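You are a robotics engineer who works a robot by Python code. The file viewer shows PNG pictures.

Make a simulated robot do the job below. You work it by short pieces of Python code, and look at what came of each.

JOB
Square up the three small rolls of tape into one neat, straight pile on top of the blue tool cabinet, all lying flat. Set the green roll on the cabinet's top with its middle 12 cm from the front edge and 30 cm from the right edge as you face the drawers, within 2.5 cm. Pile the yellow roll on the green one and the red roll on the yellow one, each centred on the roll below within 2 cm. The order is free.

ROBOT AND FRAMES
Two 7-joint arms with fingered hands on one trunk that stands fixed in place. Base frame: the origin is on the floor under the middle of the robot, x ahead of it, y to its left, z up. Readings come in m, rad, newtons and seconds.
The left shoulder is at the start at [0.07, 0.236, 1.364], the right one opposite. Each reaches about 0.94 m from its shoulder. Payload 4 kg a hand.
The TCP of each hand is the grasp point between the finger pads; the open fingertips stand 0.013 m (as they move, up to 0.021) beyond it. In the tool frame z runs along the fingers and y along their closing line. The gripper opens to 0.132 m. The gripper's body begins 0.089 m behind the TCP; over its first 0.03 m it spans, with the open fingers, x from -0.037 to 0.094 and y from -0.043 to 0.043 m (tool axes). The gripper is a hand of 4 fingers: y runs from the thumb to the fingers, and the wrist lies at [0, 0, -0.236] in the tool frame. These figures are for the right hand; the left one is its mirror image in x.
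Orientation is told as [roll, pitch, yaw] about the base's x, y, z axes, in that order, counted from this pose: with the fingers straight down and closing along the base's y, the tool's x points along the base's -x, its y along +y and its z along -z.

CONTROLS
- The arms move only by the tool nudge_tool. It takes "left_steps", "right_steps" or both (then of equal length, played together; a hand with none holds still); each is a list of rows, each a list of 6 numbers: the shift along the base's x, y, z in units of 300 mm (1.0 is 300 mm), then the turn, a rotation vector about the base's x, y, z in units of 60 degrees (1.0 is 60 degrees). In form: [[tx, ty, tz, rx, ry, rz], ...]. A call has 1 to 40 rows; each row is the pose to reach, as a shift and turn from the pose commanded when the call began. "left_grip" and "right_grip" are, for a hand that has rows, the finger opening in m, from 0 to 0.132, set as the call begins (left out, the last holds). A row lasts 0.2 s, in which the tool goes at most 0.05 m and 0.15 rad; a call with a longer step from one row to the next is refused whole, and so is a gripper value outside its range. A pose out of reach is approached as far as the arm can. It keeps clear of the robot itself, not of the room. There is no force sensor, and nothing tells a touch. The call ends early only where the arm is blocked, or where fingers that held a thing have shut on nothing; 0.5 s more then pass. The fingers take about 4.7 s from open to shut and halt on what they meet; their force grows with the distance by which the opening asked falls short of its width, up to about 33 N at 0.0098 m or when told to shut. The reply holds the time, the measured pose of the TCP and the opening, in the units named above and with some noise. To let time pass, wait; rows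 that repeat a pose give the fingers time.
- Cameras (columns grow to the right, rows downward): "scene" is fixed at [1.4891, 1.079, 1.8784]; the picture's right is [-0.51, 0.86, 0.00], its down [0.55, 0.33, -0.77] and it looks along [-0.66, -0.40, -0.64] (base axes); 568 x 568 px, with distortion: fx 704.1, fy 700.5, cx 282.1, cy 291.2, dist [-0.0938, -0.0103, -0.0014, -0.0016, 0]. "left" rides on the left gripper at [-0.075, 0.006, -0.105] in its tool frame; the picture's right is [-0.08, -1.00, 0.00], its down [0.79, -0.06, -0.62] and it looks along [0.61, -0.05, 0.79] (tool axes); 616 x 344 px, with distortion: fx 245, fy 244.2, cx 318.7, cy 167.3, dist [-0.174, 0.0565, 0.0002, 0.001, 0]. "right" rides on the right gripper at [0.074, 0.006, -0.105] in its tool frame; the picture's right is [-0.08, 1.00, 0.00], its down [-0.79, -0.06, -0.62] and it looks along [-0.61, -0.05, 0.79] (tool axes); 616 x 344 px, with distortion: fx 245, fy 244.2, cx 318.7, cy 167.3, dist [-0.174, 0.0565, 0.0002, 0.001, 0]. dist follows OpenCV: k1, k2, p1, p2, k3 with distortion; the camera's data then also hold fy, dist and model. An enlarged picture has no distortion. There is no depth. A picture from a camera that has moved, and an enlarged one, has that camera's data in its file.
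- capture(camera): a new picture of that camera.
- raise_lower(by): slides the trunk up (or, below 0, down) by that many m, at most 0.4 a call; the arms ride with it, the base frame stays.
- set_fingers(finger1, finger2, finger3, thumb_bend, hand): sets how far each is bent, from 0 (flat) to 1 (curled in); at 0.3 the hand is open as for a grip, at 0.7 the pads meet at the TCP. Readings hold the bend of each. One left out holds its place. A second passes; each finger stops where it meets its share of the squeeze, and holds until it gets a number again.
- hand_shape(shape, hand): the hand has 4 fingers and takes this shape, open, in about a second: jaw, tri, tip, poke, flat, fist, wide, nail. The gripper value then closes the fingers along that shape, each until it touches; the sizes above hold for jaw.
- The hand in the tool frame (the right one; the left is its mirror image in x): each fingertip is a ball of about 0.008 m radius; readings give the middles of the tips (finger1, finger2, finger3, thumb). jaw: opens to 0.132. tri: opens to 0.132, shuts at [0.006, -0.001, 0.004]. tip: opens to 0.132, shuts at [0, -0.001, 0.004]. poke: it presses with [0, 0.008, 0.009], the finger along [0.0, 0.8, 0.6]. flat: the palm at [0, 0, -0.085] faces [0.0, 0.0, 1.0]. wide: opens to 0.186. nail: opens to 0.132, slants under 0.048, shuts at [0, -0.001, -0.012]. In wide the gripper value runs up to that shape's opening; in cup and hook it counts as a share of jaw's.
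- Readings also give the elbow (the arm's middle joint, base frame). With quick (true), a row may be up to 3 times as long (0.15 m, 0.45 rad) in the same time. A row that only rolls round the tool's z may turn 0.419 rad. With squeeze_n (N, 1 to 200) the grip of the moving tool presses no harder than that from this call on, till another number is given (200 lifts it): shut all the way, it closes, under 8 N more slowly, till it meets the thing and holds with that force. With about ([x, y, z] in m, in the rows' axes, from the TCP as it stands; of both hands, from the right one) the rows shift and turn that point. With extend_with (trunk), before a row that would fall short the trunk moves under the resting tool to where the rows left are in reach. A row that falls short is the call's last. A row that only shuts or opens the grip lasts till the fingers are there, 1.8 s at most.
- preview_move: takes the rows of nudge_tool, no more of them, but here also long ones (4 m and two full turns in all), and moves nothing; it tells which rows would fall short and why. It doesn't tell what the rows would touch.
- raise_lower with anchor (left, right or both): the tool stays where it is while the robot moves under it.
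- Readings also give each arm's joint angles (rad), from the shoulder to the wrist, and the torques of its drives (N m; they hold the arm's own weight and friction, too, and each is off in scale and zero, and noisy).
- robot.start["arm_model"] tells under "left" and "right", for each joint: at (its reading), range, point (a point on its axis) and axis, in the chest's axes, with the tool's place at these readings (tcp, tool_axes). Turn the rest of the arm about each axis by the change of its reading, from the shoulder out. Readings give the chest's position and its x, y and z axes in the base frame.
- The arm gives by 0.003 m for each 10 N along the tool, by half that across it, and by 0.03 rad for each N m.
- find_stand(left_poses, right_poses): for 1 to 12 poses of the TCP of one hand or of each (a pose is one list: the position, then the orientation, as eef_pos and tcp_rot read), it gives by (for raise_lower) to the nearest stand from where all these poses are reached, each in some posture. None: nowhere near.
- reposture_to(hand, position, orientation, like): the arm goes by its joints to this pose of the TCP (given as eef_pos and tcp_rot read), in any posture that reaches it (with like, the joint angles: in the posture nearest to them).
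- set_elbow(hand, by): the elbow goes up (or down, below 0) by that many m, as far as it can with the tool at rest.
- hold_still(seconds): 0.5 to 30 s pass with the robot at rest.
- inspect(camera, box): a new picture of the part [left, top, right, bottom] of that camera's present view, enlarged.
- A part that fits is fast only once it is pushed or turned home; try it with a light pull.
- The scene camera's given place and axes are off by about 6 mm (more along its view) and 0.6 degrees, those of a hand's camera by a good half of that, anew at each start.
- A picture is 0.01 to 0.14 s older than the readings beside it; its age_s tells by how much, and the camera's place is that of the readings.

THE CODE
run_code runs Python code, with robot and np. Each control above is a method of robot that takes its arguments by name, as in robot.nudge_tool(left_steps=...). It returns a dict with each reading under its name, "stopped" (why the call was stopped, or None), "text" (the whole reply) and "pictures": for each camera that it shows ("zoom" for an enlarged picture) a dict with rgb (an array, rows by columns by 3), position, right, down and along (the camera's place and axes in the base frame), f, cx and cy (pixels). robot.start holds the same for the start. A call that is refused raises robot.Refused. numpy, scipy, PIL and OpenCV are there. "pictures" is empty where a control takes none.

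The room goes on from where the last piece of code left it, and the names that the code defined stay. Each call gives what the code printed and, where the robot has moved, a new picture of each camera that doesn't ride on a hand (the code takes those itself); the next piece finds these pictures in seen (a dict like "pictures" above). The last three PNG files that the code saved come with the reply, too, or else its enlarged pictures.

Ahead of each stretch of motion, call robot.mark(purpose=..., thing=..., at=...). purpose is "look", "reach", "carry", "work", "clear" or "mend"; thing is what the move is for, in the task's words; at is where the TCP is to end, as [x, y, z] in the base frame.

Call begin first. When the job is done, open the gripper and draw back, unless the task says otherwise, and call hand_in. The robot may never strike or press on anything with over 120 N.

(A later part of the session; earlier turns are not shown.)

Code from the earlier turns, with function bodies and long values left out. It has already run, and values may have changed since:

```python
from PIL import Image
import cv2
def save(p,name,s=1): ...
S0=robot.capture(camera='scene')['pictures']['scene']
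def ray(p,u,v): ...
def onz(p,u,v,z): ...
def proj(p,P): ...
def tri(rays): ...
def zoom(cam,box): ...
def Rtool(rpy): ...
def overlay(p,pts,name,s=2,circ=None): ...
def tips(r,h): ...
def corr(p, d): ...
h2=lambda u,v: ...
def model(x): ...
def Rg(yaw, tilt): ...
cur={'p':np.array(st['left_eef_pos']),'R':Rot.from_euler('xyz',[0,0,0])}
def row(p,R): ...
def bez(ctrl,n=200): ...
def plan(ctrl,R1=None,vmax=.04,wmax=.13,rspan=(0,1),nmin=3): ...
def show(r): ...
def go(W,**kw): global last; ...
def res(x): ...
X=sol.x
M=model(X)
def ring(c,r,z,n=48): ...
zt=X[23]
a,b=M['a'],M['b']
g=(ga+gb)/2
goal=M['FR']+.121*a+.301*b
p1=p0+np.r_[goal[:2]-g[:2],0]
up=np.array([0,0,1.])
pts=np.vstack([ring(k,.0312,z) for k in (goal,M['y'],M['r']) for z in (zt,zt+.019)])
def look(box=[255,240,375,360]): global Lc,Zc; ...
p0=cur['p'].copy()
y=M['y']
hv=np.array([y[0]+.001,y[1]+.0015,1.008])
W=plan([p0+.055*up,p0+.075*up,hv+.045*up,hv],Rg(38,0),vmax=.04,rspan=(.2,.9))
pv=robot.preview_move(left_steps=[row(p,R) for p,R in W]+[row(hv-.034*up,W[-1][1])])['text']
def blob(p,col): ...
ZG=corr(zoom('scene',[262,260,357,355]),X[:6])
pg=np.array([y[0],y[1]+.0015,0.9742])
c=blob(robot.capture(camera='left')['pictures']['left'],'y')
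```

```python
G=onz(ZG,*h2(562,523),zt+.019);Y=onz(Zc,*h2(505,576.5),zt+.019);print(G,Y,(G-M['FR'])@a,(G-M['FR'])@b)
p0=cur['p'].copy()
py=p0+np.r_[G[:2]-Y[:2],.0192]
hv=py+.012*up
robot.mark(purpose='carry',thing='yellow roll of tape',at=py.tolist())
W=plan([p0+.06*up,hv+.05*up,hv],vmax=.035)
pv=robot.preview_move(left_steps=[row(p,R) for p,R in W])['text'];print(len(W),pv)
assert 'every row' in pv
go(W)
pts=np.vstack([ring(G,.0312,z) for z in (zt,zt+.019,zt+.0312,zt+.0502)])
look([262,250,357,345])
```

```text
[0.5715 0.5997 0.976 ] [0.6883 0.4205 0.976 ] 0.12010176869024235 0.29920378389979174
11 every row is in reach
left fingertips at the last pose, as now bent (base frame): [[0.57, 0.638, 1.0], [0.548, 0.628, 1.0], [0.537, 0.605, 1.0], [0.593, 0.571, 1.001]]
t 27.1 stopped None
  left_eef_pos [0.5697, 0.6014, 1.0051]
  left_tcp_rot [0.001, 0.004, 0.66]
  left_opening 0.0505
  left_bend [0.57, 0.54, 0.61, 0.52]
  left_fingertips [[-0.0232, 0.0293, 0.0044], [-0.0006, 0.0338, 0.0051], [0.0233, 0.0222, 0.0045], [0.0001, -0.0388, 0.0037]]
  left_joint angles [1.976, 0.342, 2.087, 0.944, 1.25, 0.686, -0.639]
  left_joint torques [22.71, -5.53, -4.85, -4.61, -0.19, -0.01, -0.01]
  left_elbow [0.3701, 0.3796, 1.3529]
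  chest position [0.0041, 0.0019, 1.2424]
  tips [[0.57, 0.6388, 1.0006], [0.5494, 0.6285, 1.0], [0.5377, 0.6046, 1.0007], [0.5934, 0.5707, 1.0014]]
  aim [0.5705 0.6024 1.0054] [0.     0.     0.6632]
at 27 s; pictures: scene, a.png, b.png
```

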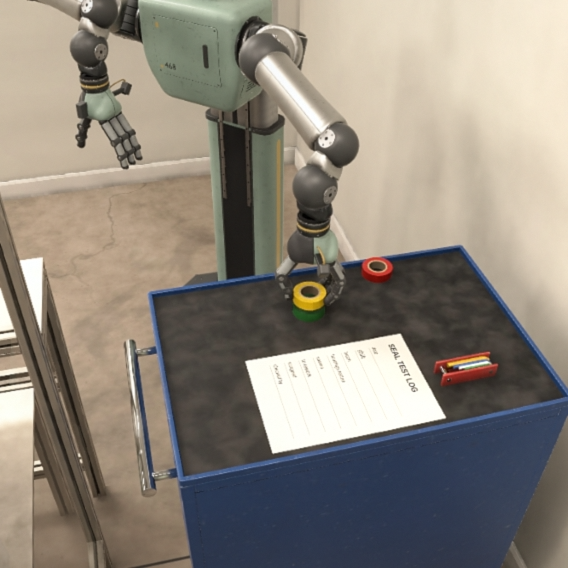

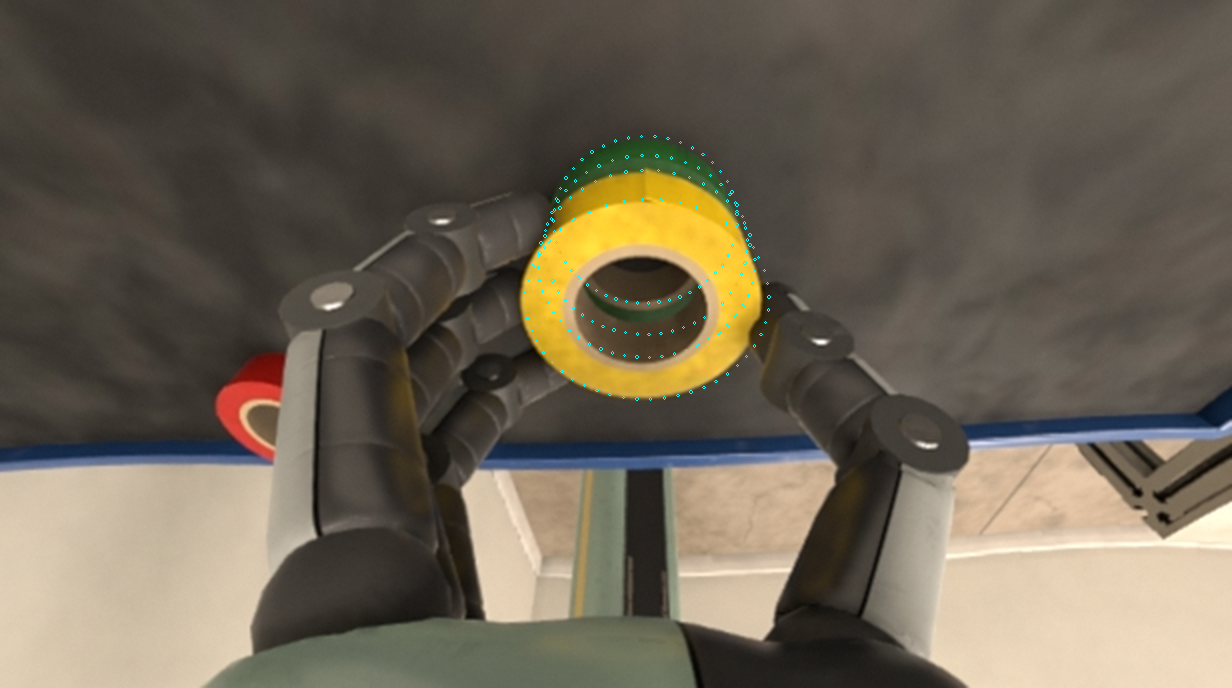

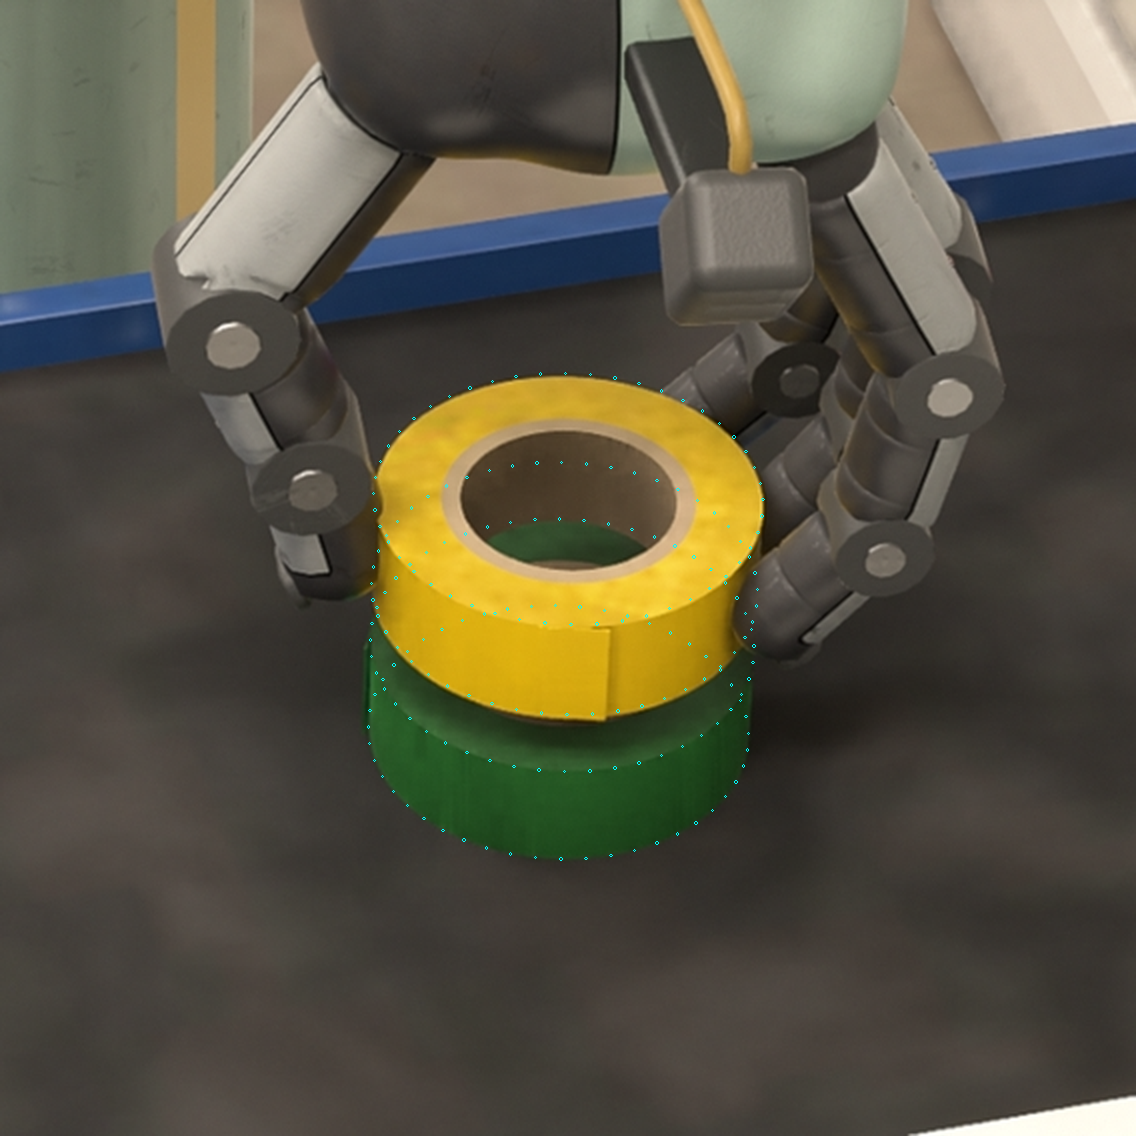

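```python
go(plan([py+[.0002,-.0004,0]],vmax=.005))
pts=np.vstack([ring(G,.0312,z) for z in (zt,zt+.019,zt+.038)]+[ring(M['r'],.0312,z) for z in (zt,zt+.019)])
look([262,250,357,345])
```

```text
t 28.1 stopped None
  left_eef_pos [0.5689, 0.6014, 0.9943]
  left_tcp_rot [0.001, 0.002, 0.66]
  left_opening 0.0505
  left_bend [0.57, 0.54, 0.61, 0.52]
  left_fingertips [[-0.0232, 0.0293, 0.0044], [-0.0006, 0.0338, 0.0051], [0.0233, 0.0222, 0.0045], [0.0001, -0.0388, 0.0037]]
  left_joint angles [1.953, 0.344, 2.093, 0.942, 1.237, 0.667, -0.644]
  left_joint torques [22.38, -5.49, -4.93, -4.96, -0.13, 0.07, 0.04]
  left_elbow [0.372, 0.3772, 1.3473]
  chest position [0.004, 0.002, 1.2424]
  tips [[0.5693, 0.6388, 0.9899], [0.5486, 0.6285, 0.9892], [0.5369, 0.6047, 0.9899], [0.5926, 0.5707, 0.9906]]
  aim [0.5707 0.602  0.9934] [0.     0.     0.6632]
at 28 s; pictures: scene, a.png, b.png
```

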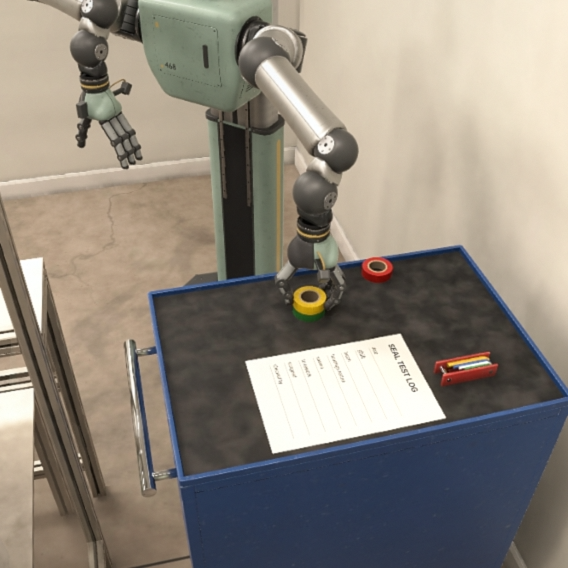

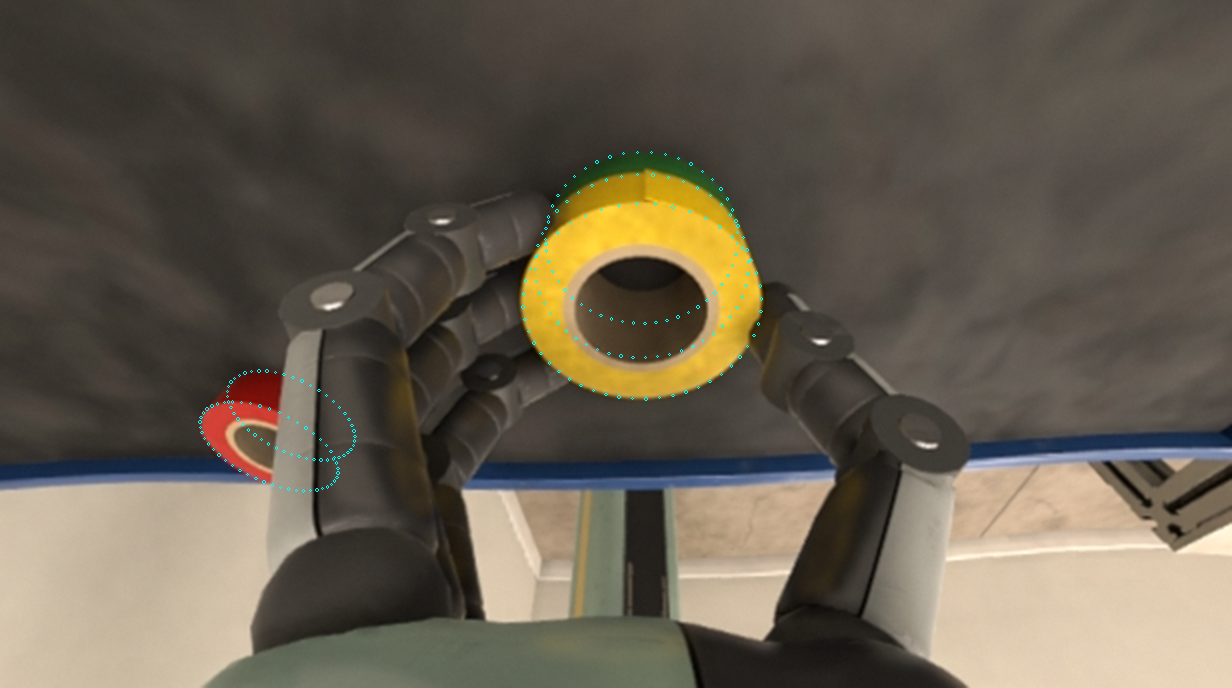

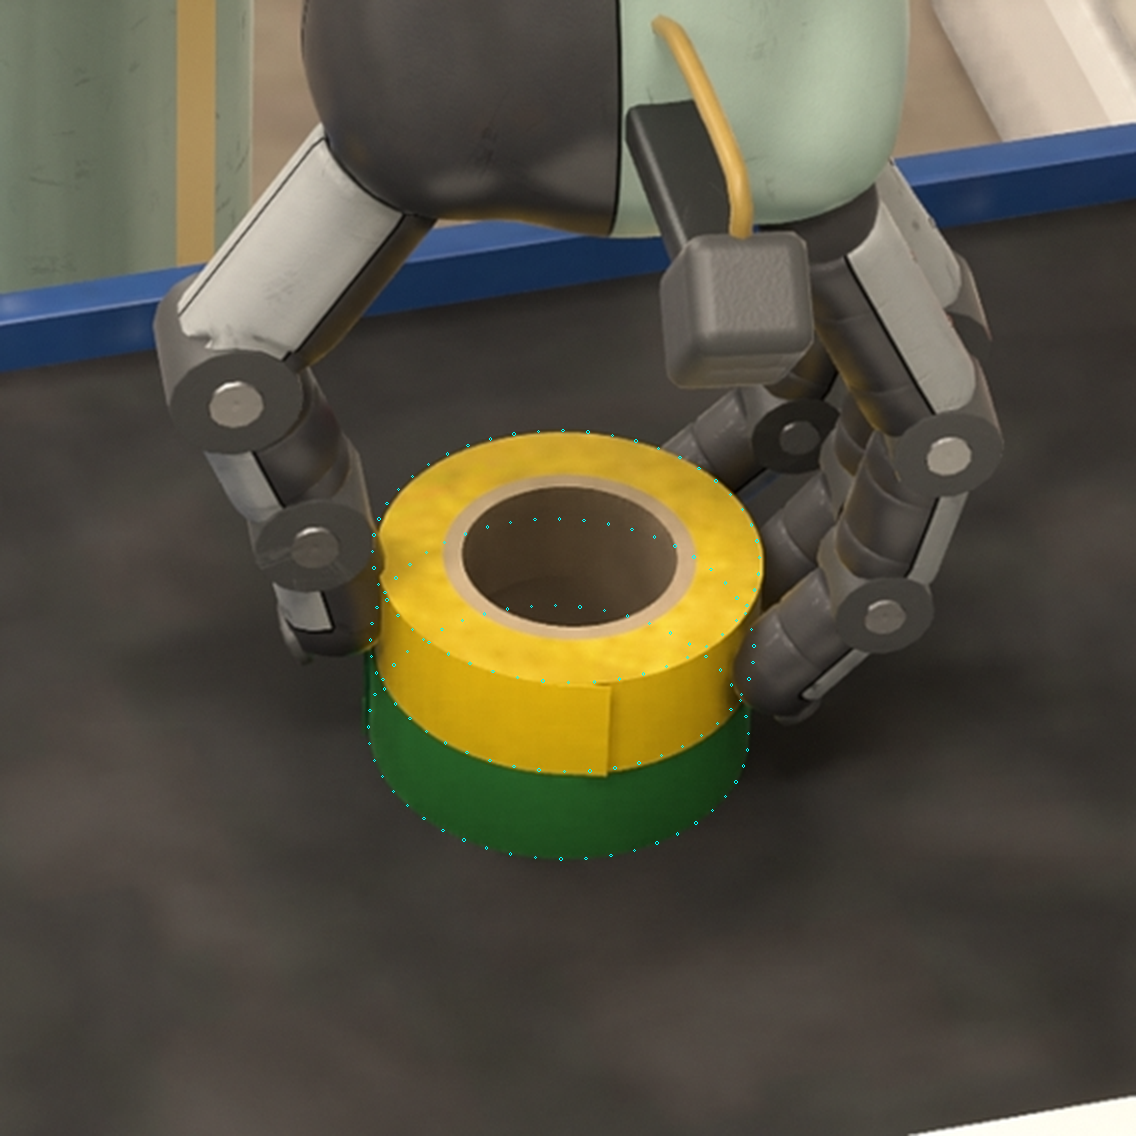

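```python
p0=cur['p'].copy();rd=M['r']
hv=np.array([rd[0]+.001,rd[1]+.0015,1.008])
W=plan([p0+.055*up,p0+.075*up,hv+.055*up,hv],Rg(31,0),vmax=.035,rspan=(.25,.9))
print(np.array([p for p,R in W]))
pv=robot.preview_move(left_steps=[row(p,R) for p,R in W]+[row(hv-.034*up,W[-1][1])])['text'];print(len(W),pv)
assert 'every row' in pv
robot.mark(purpose='clear',thing='yellow roll of tape',at=p0.tolist())
go([(p0,cur['R'])],left_grip=0.092)
assert last['left_opening']>.08
robot.mark(purpose='reach',thing='red roll of tape',at=[float(hv[0]),float(hv[1]),.9745])
go(W)
look([290,200,430,340])
```

```text
[[0.5707 0.602  0.9991]
 [0.5699 0.6023 1.0145]
 [0.5618 0.6051 1.0357]
 [0.5386 0.6133 1.0496]
 [0.5088 0.6239 1.054 ]
 [0.4777 0.6349 1.0529]
 [0.448  0.6454 1.0476]
 [0.4224 0.6545 1.0387]
 [0.404  0.661  1.0265]
 [0.3961 0.6638 1.0136]
 [0.3954 0.6641 1.008 ]]
11 every row is in reach
left fingertips at the last pose, as now bent (base frame): [[0.399, 0.7, 0.969], [0.377, 0.692, 0.969], [0.363, 0.67, 0.969], [0.414, 0.63, 0.97]]
t 30.0 stopped None
  left_eef_pos [0.5689, 0.6012, 0.9943]
  left_tcp_rot [0.001, 0.002, 0.66]
  left_opening 0.0922
  left_bend [0.42, 0.42, 0.42, 0.42]
  left_fingertips [[-0.023, 0.0542, 0.0046], [0.0, 0.0538, 0.0058], [0.023, 0.0536, 0.0053], [0.0003, -0.0562, 0.004]]
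  left_joint angles [1.953, 0.344, 2.091, 0.942, 1.237, 0.667, -0.646]
  left_joint torques [22.09, -5.05, -4.66, -4.91, -0.13, 0.06, 0.03]
  left_elbow [0.372, 0.3772, 1.3473]
  chest position [0.0039, 0.0019, 1.2424]
  tips [[0.5538, 0.6581, 0.9897], [0.5359, 0.6437, 0.9886], [0.5179, 0.6294, 0.9891], [0.6031, 0.5566, 0.9902]]
  aim [0.5707 0.602  0.9934] [0.     0.     0.6632]
t 33.1 stopped None
  left_eef_pos [0.3944, 0.6628, 1.0084]
  left_tcp_rot [-0.003, 0.005, 0.544]
  left_opening 0.0923
  left_bend [0.42, 0.42, 0.42, 0.42]
  left_fingertips [[-0.023, 0.0542, 0.0046], [0.0, 0.0538, 0.0058], [0.023, 0.0536, 0.0053], [0.0003, -0.0562, 0.004]]
  left_joint angles [2.063, 0.339, 1.799, 1.47, 1.218, 0.501, -1.299]
  left_joint torques [17.28, -6.52, -6.81, -4.21, -0.03, 0.09, 0.05]
  left_elbow [0.3542, 0.3793, 1.3874]
  chest position [0.0033, 0.0022, 1.2437]
  tips [[0.386, 0.7211, 1.0035], [0.3665, 0.7088, 1.0024], [0.347, 0.6967, 1.0031], [0.4232, 0.6145, 1.0046]]
  aim [0.3954 0.6641 1.008 ] [0.     0.     0.5411]
at 33 s; pictures: scene, a.png, b.png
```

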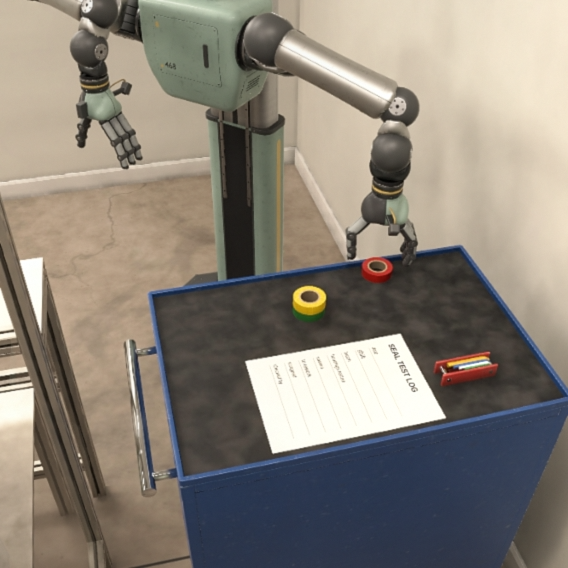

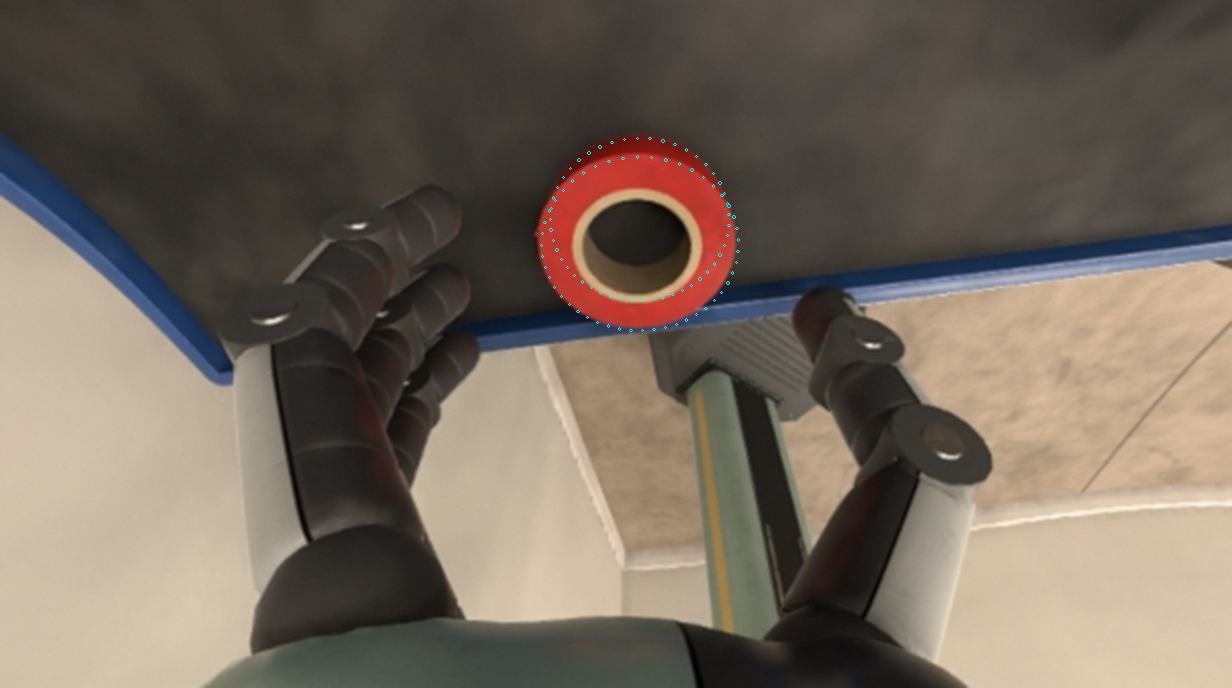

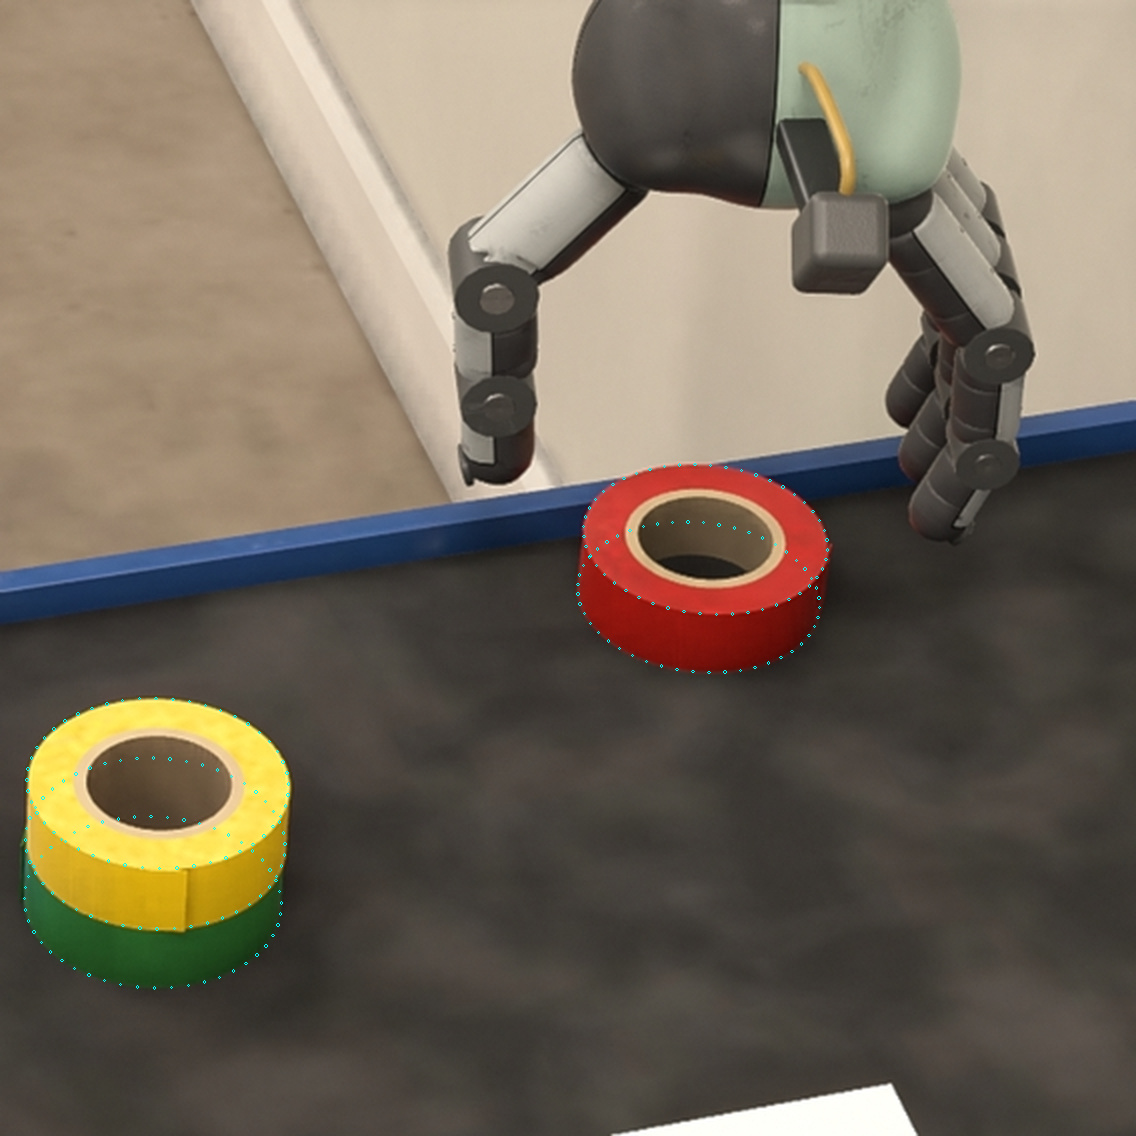

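```python
print('rim foot',[(onz(Lc,*h2(u,v),zt)-M['FR'])@a for u,v in ((500,319),(780,279))],'tips',(tips(last,'left')-M['FR'])@a, 'roll',onz(Lc,*h2(637.5,248),zt+.019))
pg=np.array([hv[0]+.0007,hv[1]+.0005,0.9742])
assert min((tips(last,'left')-M['FR'])@a)>.022
go(plan([pg],vmax=.013))
c=blob(robot.capture(camera='left')['pictures']['left'],'r');print(c)
if np.linalg.norm(c-[319,143])<12 and abs(last['left_eef_pos'][2]-pg[2])<.003:
    go([(cur['p'],cur['R'])],left_grip=0.0,squeeze_n=10)
str_=last
look([290,200,430,340])
```

```text
rim foot [np.float64(0.008770007364962763), np.float64(0.009931461886242164)] tips [0.0747 0.0522 0.0298 0.0257] roll [0.3955 0.6644 0.976 ]
t 34.2 stopped None
  left_eef_pos [0.3948, 0.6628, 0.9748]
  left_tcp_rot [-0.003, 0.005, 0.544]
  left_opening 0.0922
  left_bend [0.42, 0.42, 0.42, 0.42]
  left_fingertips [[-0.023, 0.0542, 0.0046], [0.0, 0.0538, 0.0058], [0.023, 0.0536, 0.0053], [0.0003, -0.0562, 0.004]]
  left_joint angles [1.998, 0.353, 1.843, 1.471, 1.189, 0.44, -1.307]
  left_joint torques [16.63, -6.33, -6.82, -3.73, -0.2, -0.04, 0.07]
  left_elbow [0.3592, 0.3825, 1.3663]
  chest position [0.0033, 0.0021, 1.2437]
  tips [[0.3864, 0.7211, 0.9699], [0.3669, 0.7088, 0.9688], [0.3474, 0.6967, 0.9695], [0.4236, 0.6145, 0.971]]
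  aim [0.3961 0.6646 0.9742] [0.     0.     0.5411]
[317.5 142.5]
t 37.5 stopped None
  left_eef_pos [0.395, 0.663, 0.975]
  left_tcp_rot [-0.001, 0.003, 0.544]
  left_opening 0.0504
  left_bend [0.59, 0.55, 0.62, 0.51]
  left_fingertips [[-0.0229, 0.028, 0.0048], [0.0, 0.0325, 0.0047], [0.0228, 0.0204, 0.0056], [0.0003, -0.0421, 0.0039]]
  left_joint angles [1.998, 0.351, 1.843, 1.47, 1.187, 0.44, -1.307]
  left_joint torques [17.44, -6.32, -6.81, -3.24, 0.09, 0.14, 0.03]
  left_elbow [0.3592, 0.3825, 1.3663]
  chest position [0.0033, 0.0021, 1.2437]
  tips [[0.4001, 0.6988, 0.9701], [0.3782, 0.6908, 0.9703], [0.3649, 0.6686, 0.9694], [0.4165, 0.6268, 0.9711]]
  aim [0.3961 0.6646 0.9742] [0.     0.     0.5411]
at 38 s; pictures: scene, a.png, b.png
```

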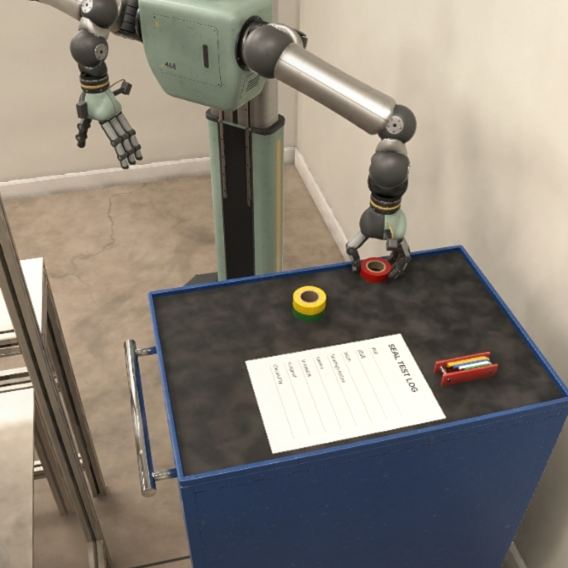

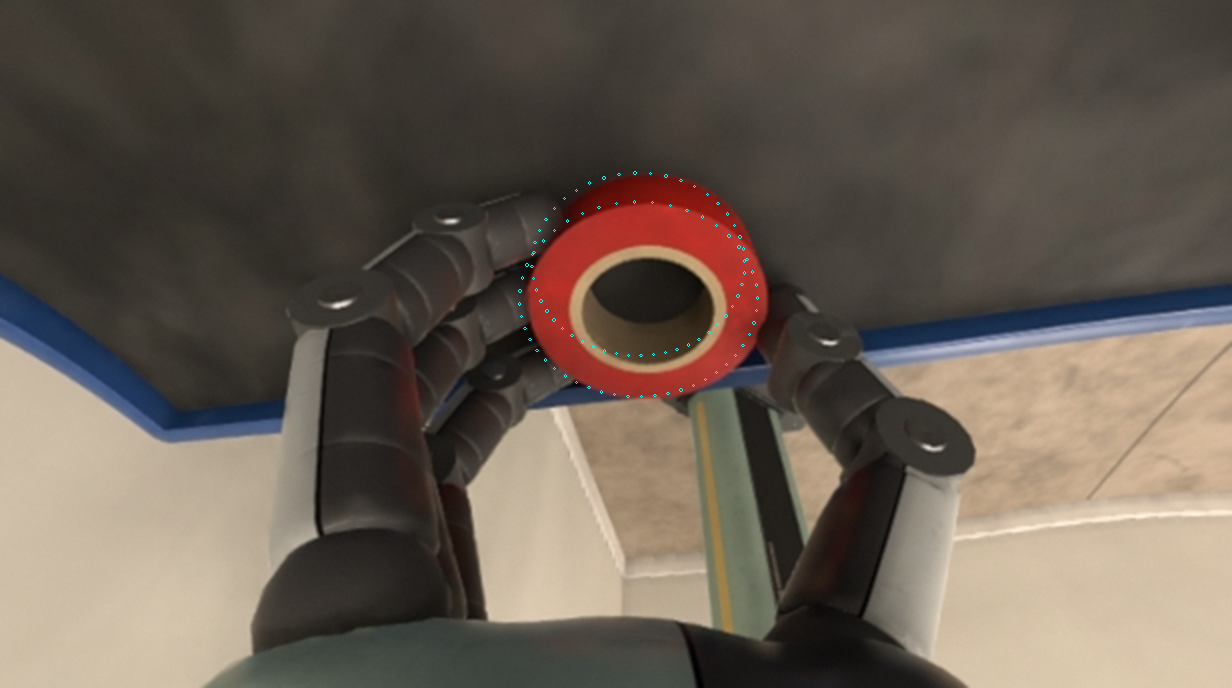

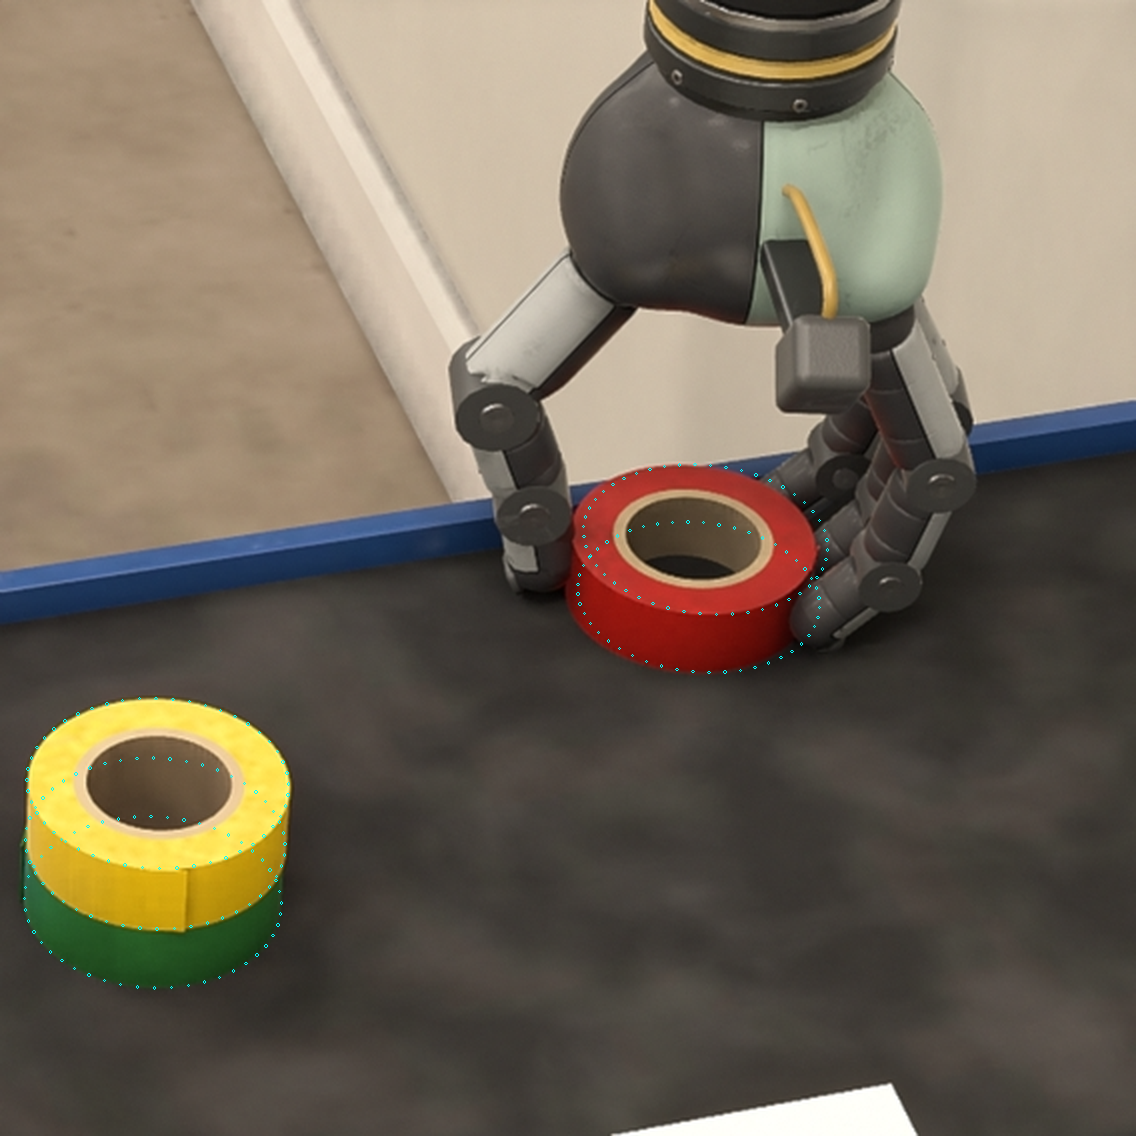

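```python
Rr=onz(Zc,*h2(693.5,539),zt+.019);Y2=onz(Zc,*h2(159.5,783),zt+.038);print(Rr,Y2)
p0=cur['p'].copy()
pr=p0+np.r_[Y2[:2]-Rr[:2],.0382]+[-.0005,-.0008,0]
hv=pr+.012*up
robot.mark(purpose='carry',thing='red roll of tape',at=pr.tolist())
W=plan([p0+.075*up+.005*a,hv+.05*up,hv],vmax=.035)
print(np.array([p for p,R in W]))
pv=robot.preview_move(left_steps=[row(p,R) for p,R in W])['text'];print(len(W),pv)
assert 'every row' in pv
go(W)
pts=np.vstack([ring(G,.0312,z) for z in (zt,zt+.019,zt+.038,zt+.0502,zt+.0692)])
look([262,245,357,340])
```

```text
[0.3964 0.66   0.976 ] [0.5717 0.6002 0.995 ]
[[0.3969 0.6647 0.9806]
 [0.4028 0.6635 0.9969]
 [0.4191 0.6585 1.0161]
 [0.4444 0.6499 1.0323]
 [0.4746 0.6392 1.0437]
 [0.5062 0.6278 1.0496]
 [0.5355 0.6171 1.0496]
 [0.5587 0.6084 1.043 ]
 [0.5699 0.6043 1.0307]
 [0.5709 0.6039 1.0244]]
10 every row is in reach
left fingertips at the last pose, as now bent (base frame): [[0.576, 0.638, 1.019], [0.553, 0.63, 1.019], [0.539, 0.609, 1.018], [0.591, 0.567, 1.02]]
t 40.5 stopped None
  left_eef_pos [0.5702, 0.6029, 1.0246]
  left_tcp_rot [-0.002, -0.001, 0.546]
  left_opening 0.0505
  left_bend [0.59, 0.55, 0.62, 0.5]
  left_fingertips [[-0.0229, 0.028, 0.0048], [0.0, 0.0325, 0.0047], [0.023, 0.0213, 0.0054], [0.0003, -0.0421, 0.0039]]
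  left_joint angles [2.042, 0.356, 2.142, 0.967, 1.192, 0.77, -0.799]
  left_joint torques [22.31, -6.53, -4.35, -5.25, -0.09, -0.05, -0.02]
  left_elbow [0.3591, 0.3816, 1.3715]
  chest position [0.0045, 0.0011, 1.2441]
  tips [[0.5752, 0.6387, 1.0198], [0.5533, 0.6307, 1.0198], [0.5395, 0.6092, 1.0191], [0.5918, 0.5668, 1.0208]]
  aim [0.5709 0.6039 1.0244] [0.     0.     0.5411]
at 41 s; pictures: scene, a.png, b.png
```

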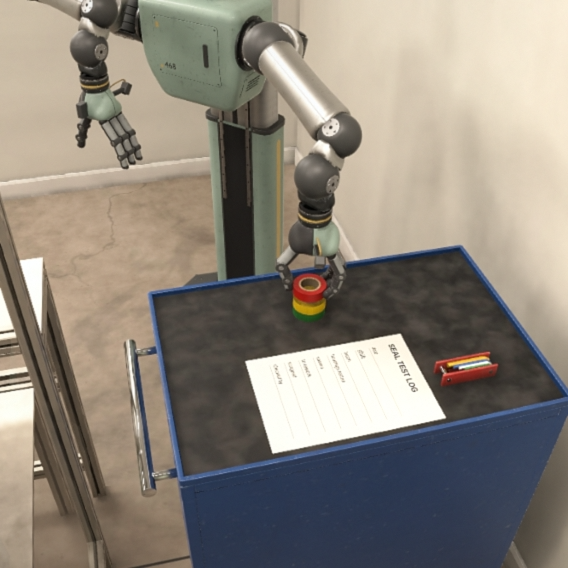

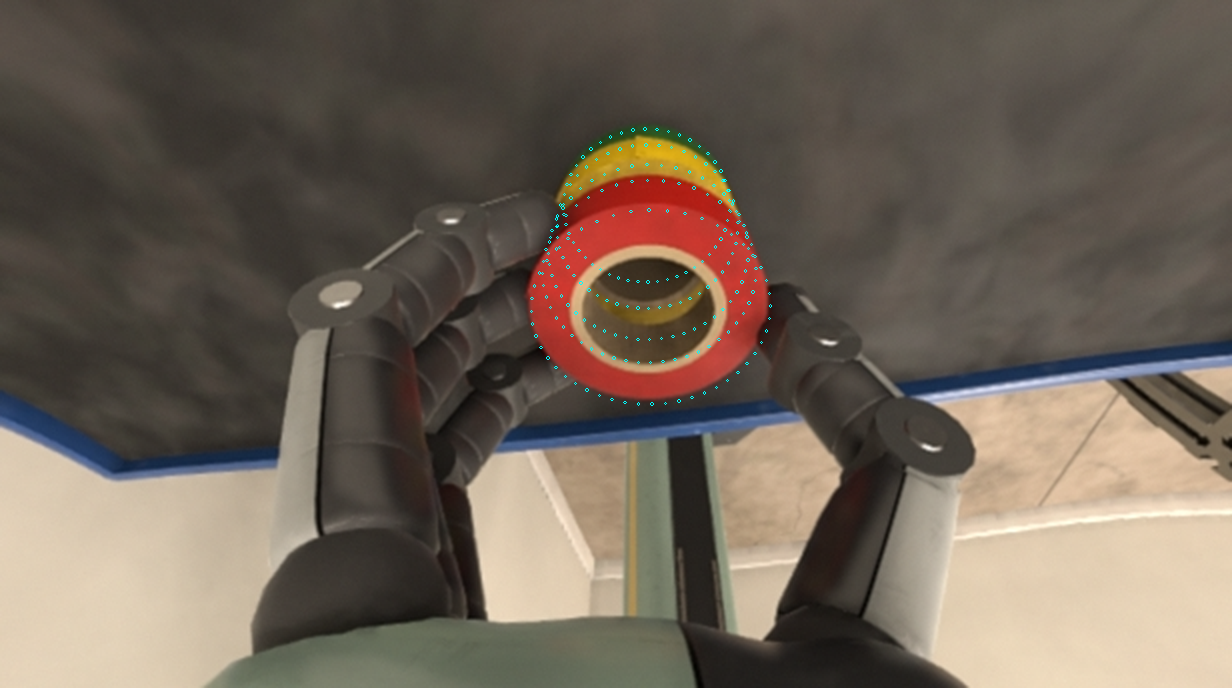

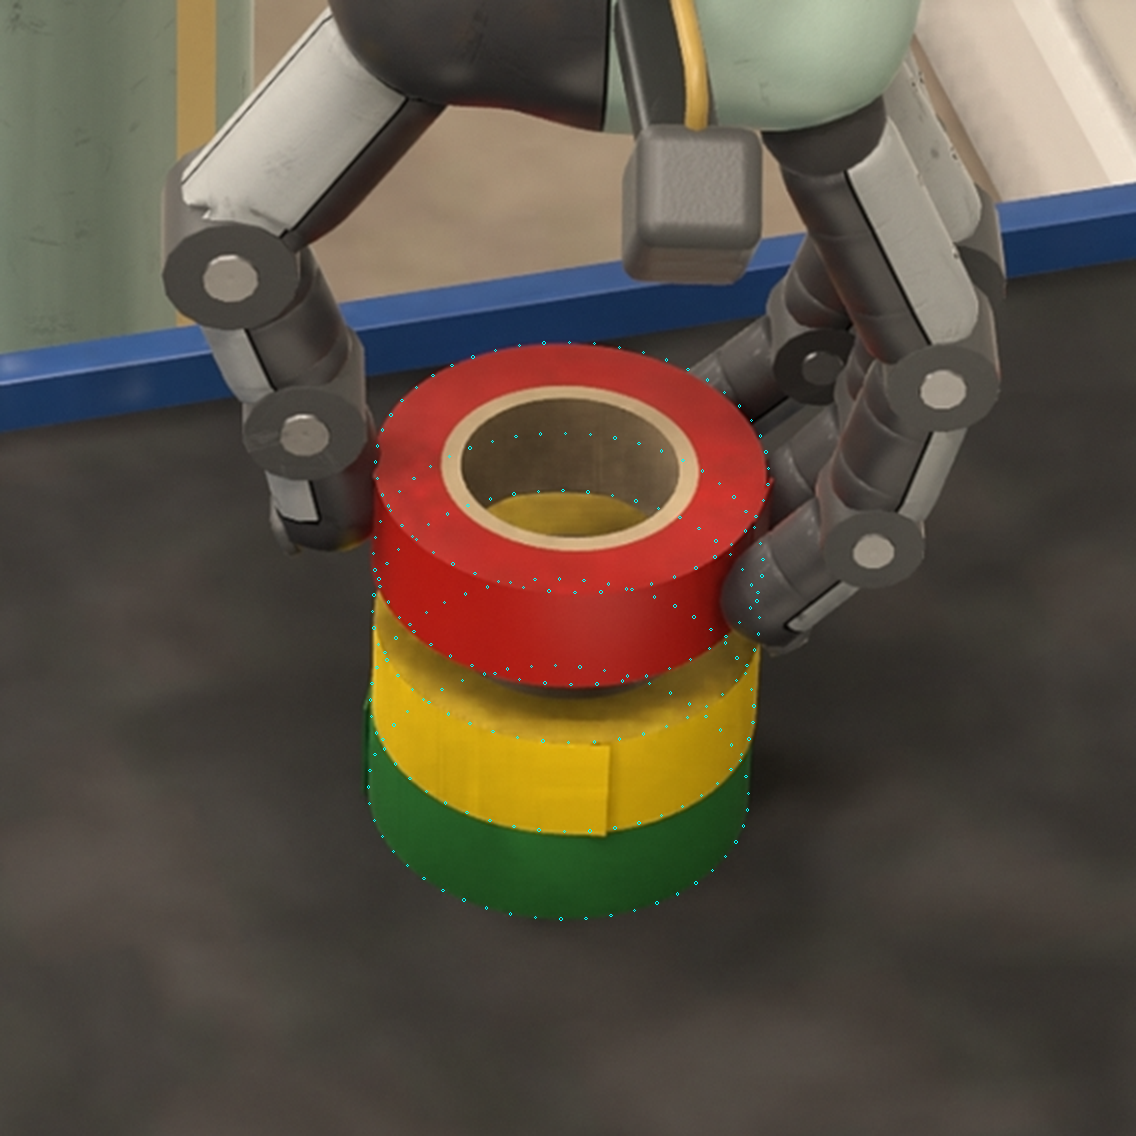

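```python
go(plan([pr-.0002*up],vmax=.005))
pts=np.vstack([ring(G,.0312,z) for z in (zt,zt+.019,zt+.038,zt+.057)])
look([262,245,357,340])
```

```text
t 41.8 stopped None
  left_eef_pos [0.5702, 0.6027, 1.0129]
  left_tcp_rot [-0.002, -0.001, 0.546]
  left_opening 0.0505
  left_bend [0.59, 0.55, 0.62, 0.5]
  left_fingertips [[-0.0229, 0.028, 0.0048], [0.0, 0.0325, 0.0047], [0.023, 0.0213, 0.0054], [0.0003, -0.0421, 0.0039]]
  left_joint angles [2.019, 0.353, 2.142, 0.972, 1.182, 0.745, -0.806]
  left_joint torques [21.54, -5.69, -4.16, -5.49, -0.18, 0.13, 0.09]
  left_elbow [0.3623, 0.3782, 1.3649]
  chest position [0.0044, 0.0008, 1.2441]
  tips [[0.5752, 0.6385, 1.0081], [0.5533, 0.6305, 1.0081], [0.5395, 0.609, 1.0074], [0.5918, 0.5666, 1.0091]]
  aim [0.5709 0.6039 1.0122] [0.     0.     0.5411]
at 42 s; pictures: scene, a.png, b.png
```

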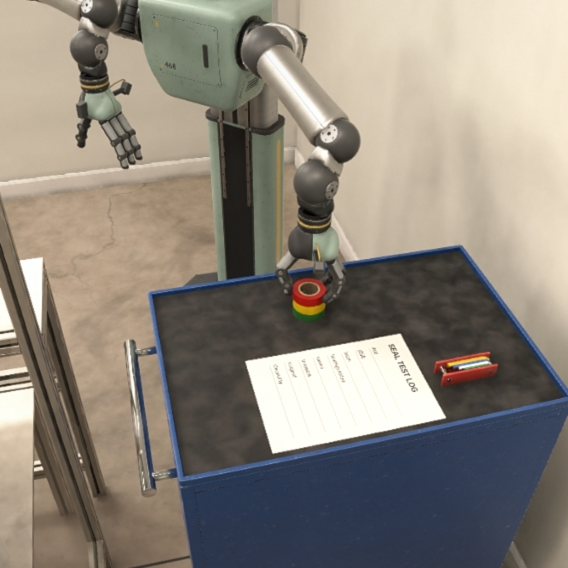

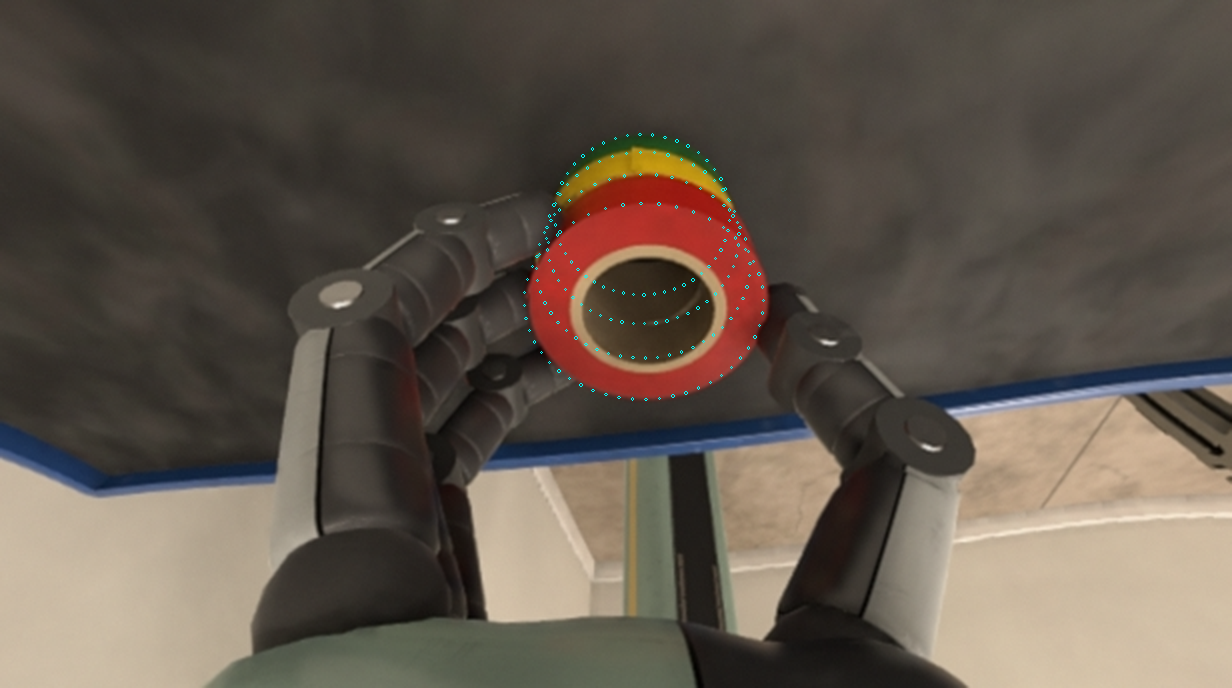

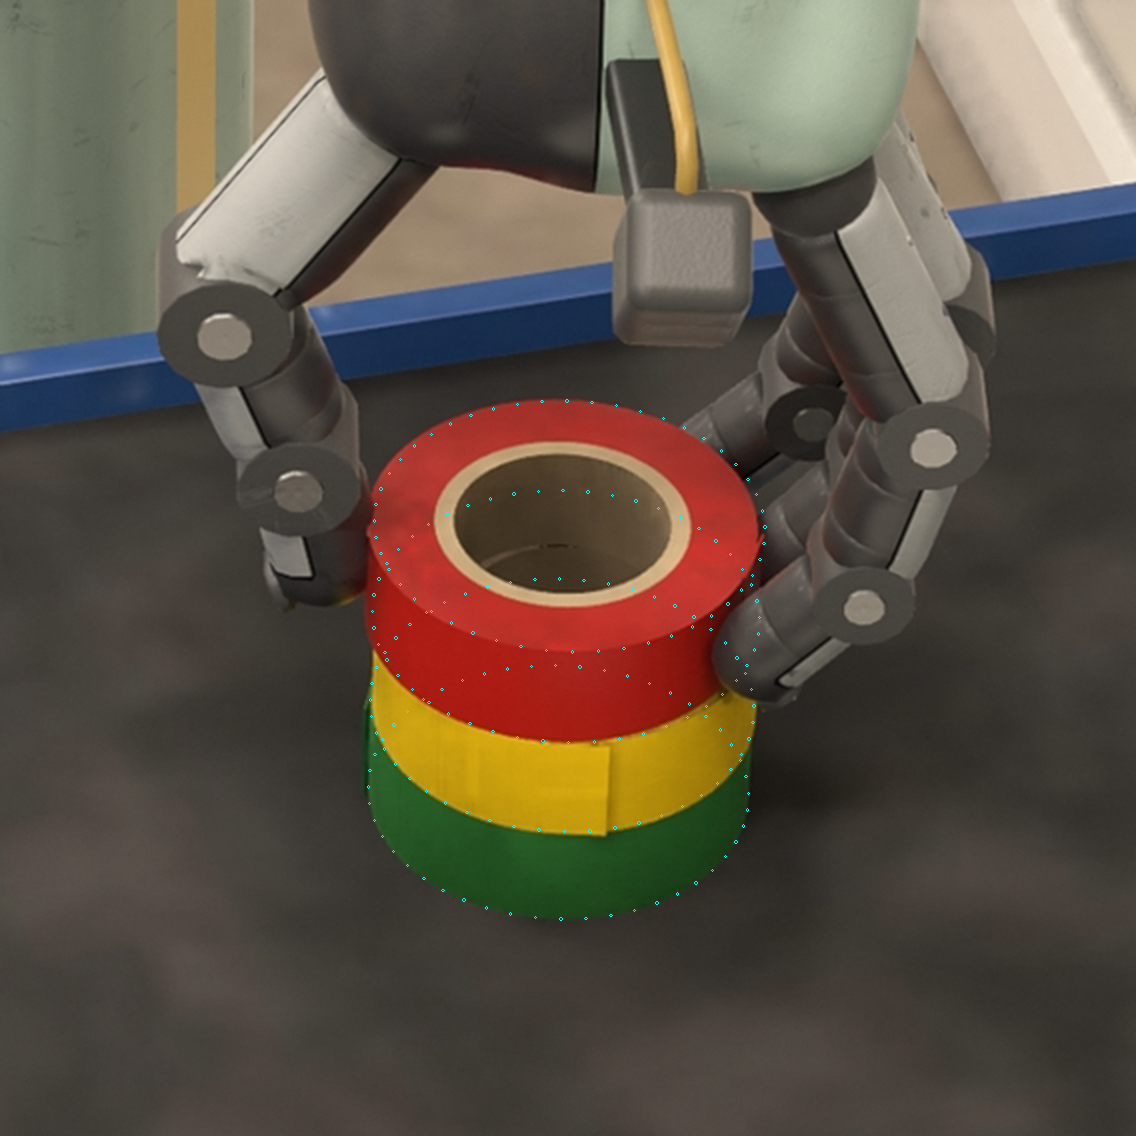

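```python
p0=cur['p'].copy();pe=p0-.14*a+.12*up
W=plan([p0+.07*up,p0+.11*up,pe],vmax=.035)
pv=robot.preview_move(left_steps=[row(p,R) for p,R in W])['text'];print(len(W),pv)
assert 'every row' in pv
robot.mark(purpose='clear',thing='red roll of tape',at=pe.tolist())
go([(p0,cur['R'])],left_grip=0.092)
assert last['left_opening']>.08
go(W,left_grip=0.132)
look([262,245,357,340])
Sf=robot.capture(camera='scene')['pictures']['scene']
Image.fromarray(np.hstack([S0['rgb'],Sf['rgb']])).save('c.png')
```

```text
10 every row is in reach
left fingertips at the last pose, as now bent (base frame): [[0.477, 0.539, 1.127], [0.454, 0.531, 1.127], [0.44, 0.51, 1.127], [0.492, 0.468, 1.128]]
t 43.7 stopped None
  left_eef_pos [0.5701, 0.603, 1.0129]
  left_tcp_rot [-0.002, -0.001, 0.546]
  left_opening 0.0928
  left_bend [0.42, 0.43, 0.42, 0.42]
  left_fingertips [[-0.0234, 0.0542, 0.0049], [0.0, 0.0524, 0.0059], [0.0237, 0.0542, 0.0054], [-0.0003, -0.0586, 0.0026]]
  left_joint angles [2.019, 0.353, 2.142, 0.97, 1.182, 0.745, -0.806]
  left_joint torques [21.66, -5.88, -4.2, -5.23, -0.15, 0.06, 0.03]
  left_elbow [0.3623, 0.3782, 1.3649]
  chest position [0.0044, 0.001, 1.2441]
  tips [[0.562, 0.6615, 1.0079], [0.5429, 0.6478, 1.0069], [0.5217, 0.637, 1.0074], [0.6008, 0.5531, 1.0104]]
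  aim [0.5709 0.6039 1.0122] [0.     0.     0.5411]
t 46.2 stopped None
  left_eef_pos [0.4709, 0.5045, 1.1321]
  left_tcp_rot [-0.002, -0.002, 0.546]
  left_opening 0.1318
  left_bend [0.3, 0.3, 0.3, 0.3]
  left_fingertips [[-0.0229, 0.0735, 0.0049], [0.0001, 0.074, 0.0062], [0.0232, 0.0738, 0.0053], [0.0005, -0.0756, 0.0039]]
  left_joint angles [2.33, -0.08, 1.899, 1.658, 1.241, 0.726, -1.03]
  left_joint torques [17.55, -4.3, -6.05, -5.56, -0.03, 0.14, 0.07]
  left_elbow [0.3299, 0.2379, 1.4764]
  chest position [0.0043, 0.0017, 1.2442]
  tips [[0.4523, 0.5792, 1.1271], [0.4324, 0.5677, 1.1258], [0.4128, 0.5555, 1.1266], [0.5097, 0.4396, 1.1284]]
  aim [0.4719 0.505  1.1322] [0.     0.     0.5411]
at 46 s; pictures: scene, a.png, b.png, c.png
```

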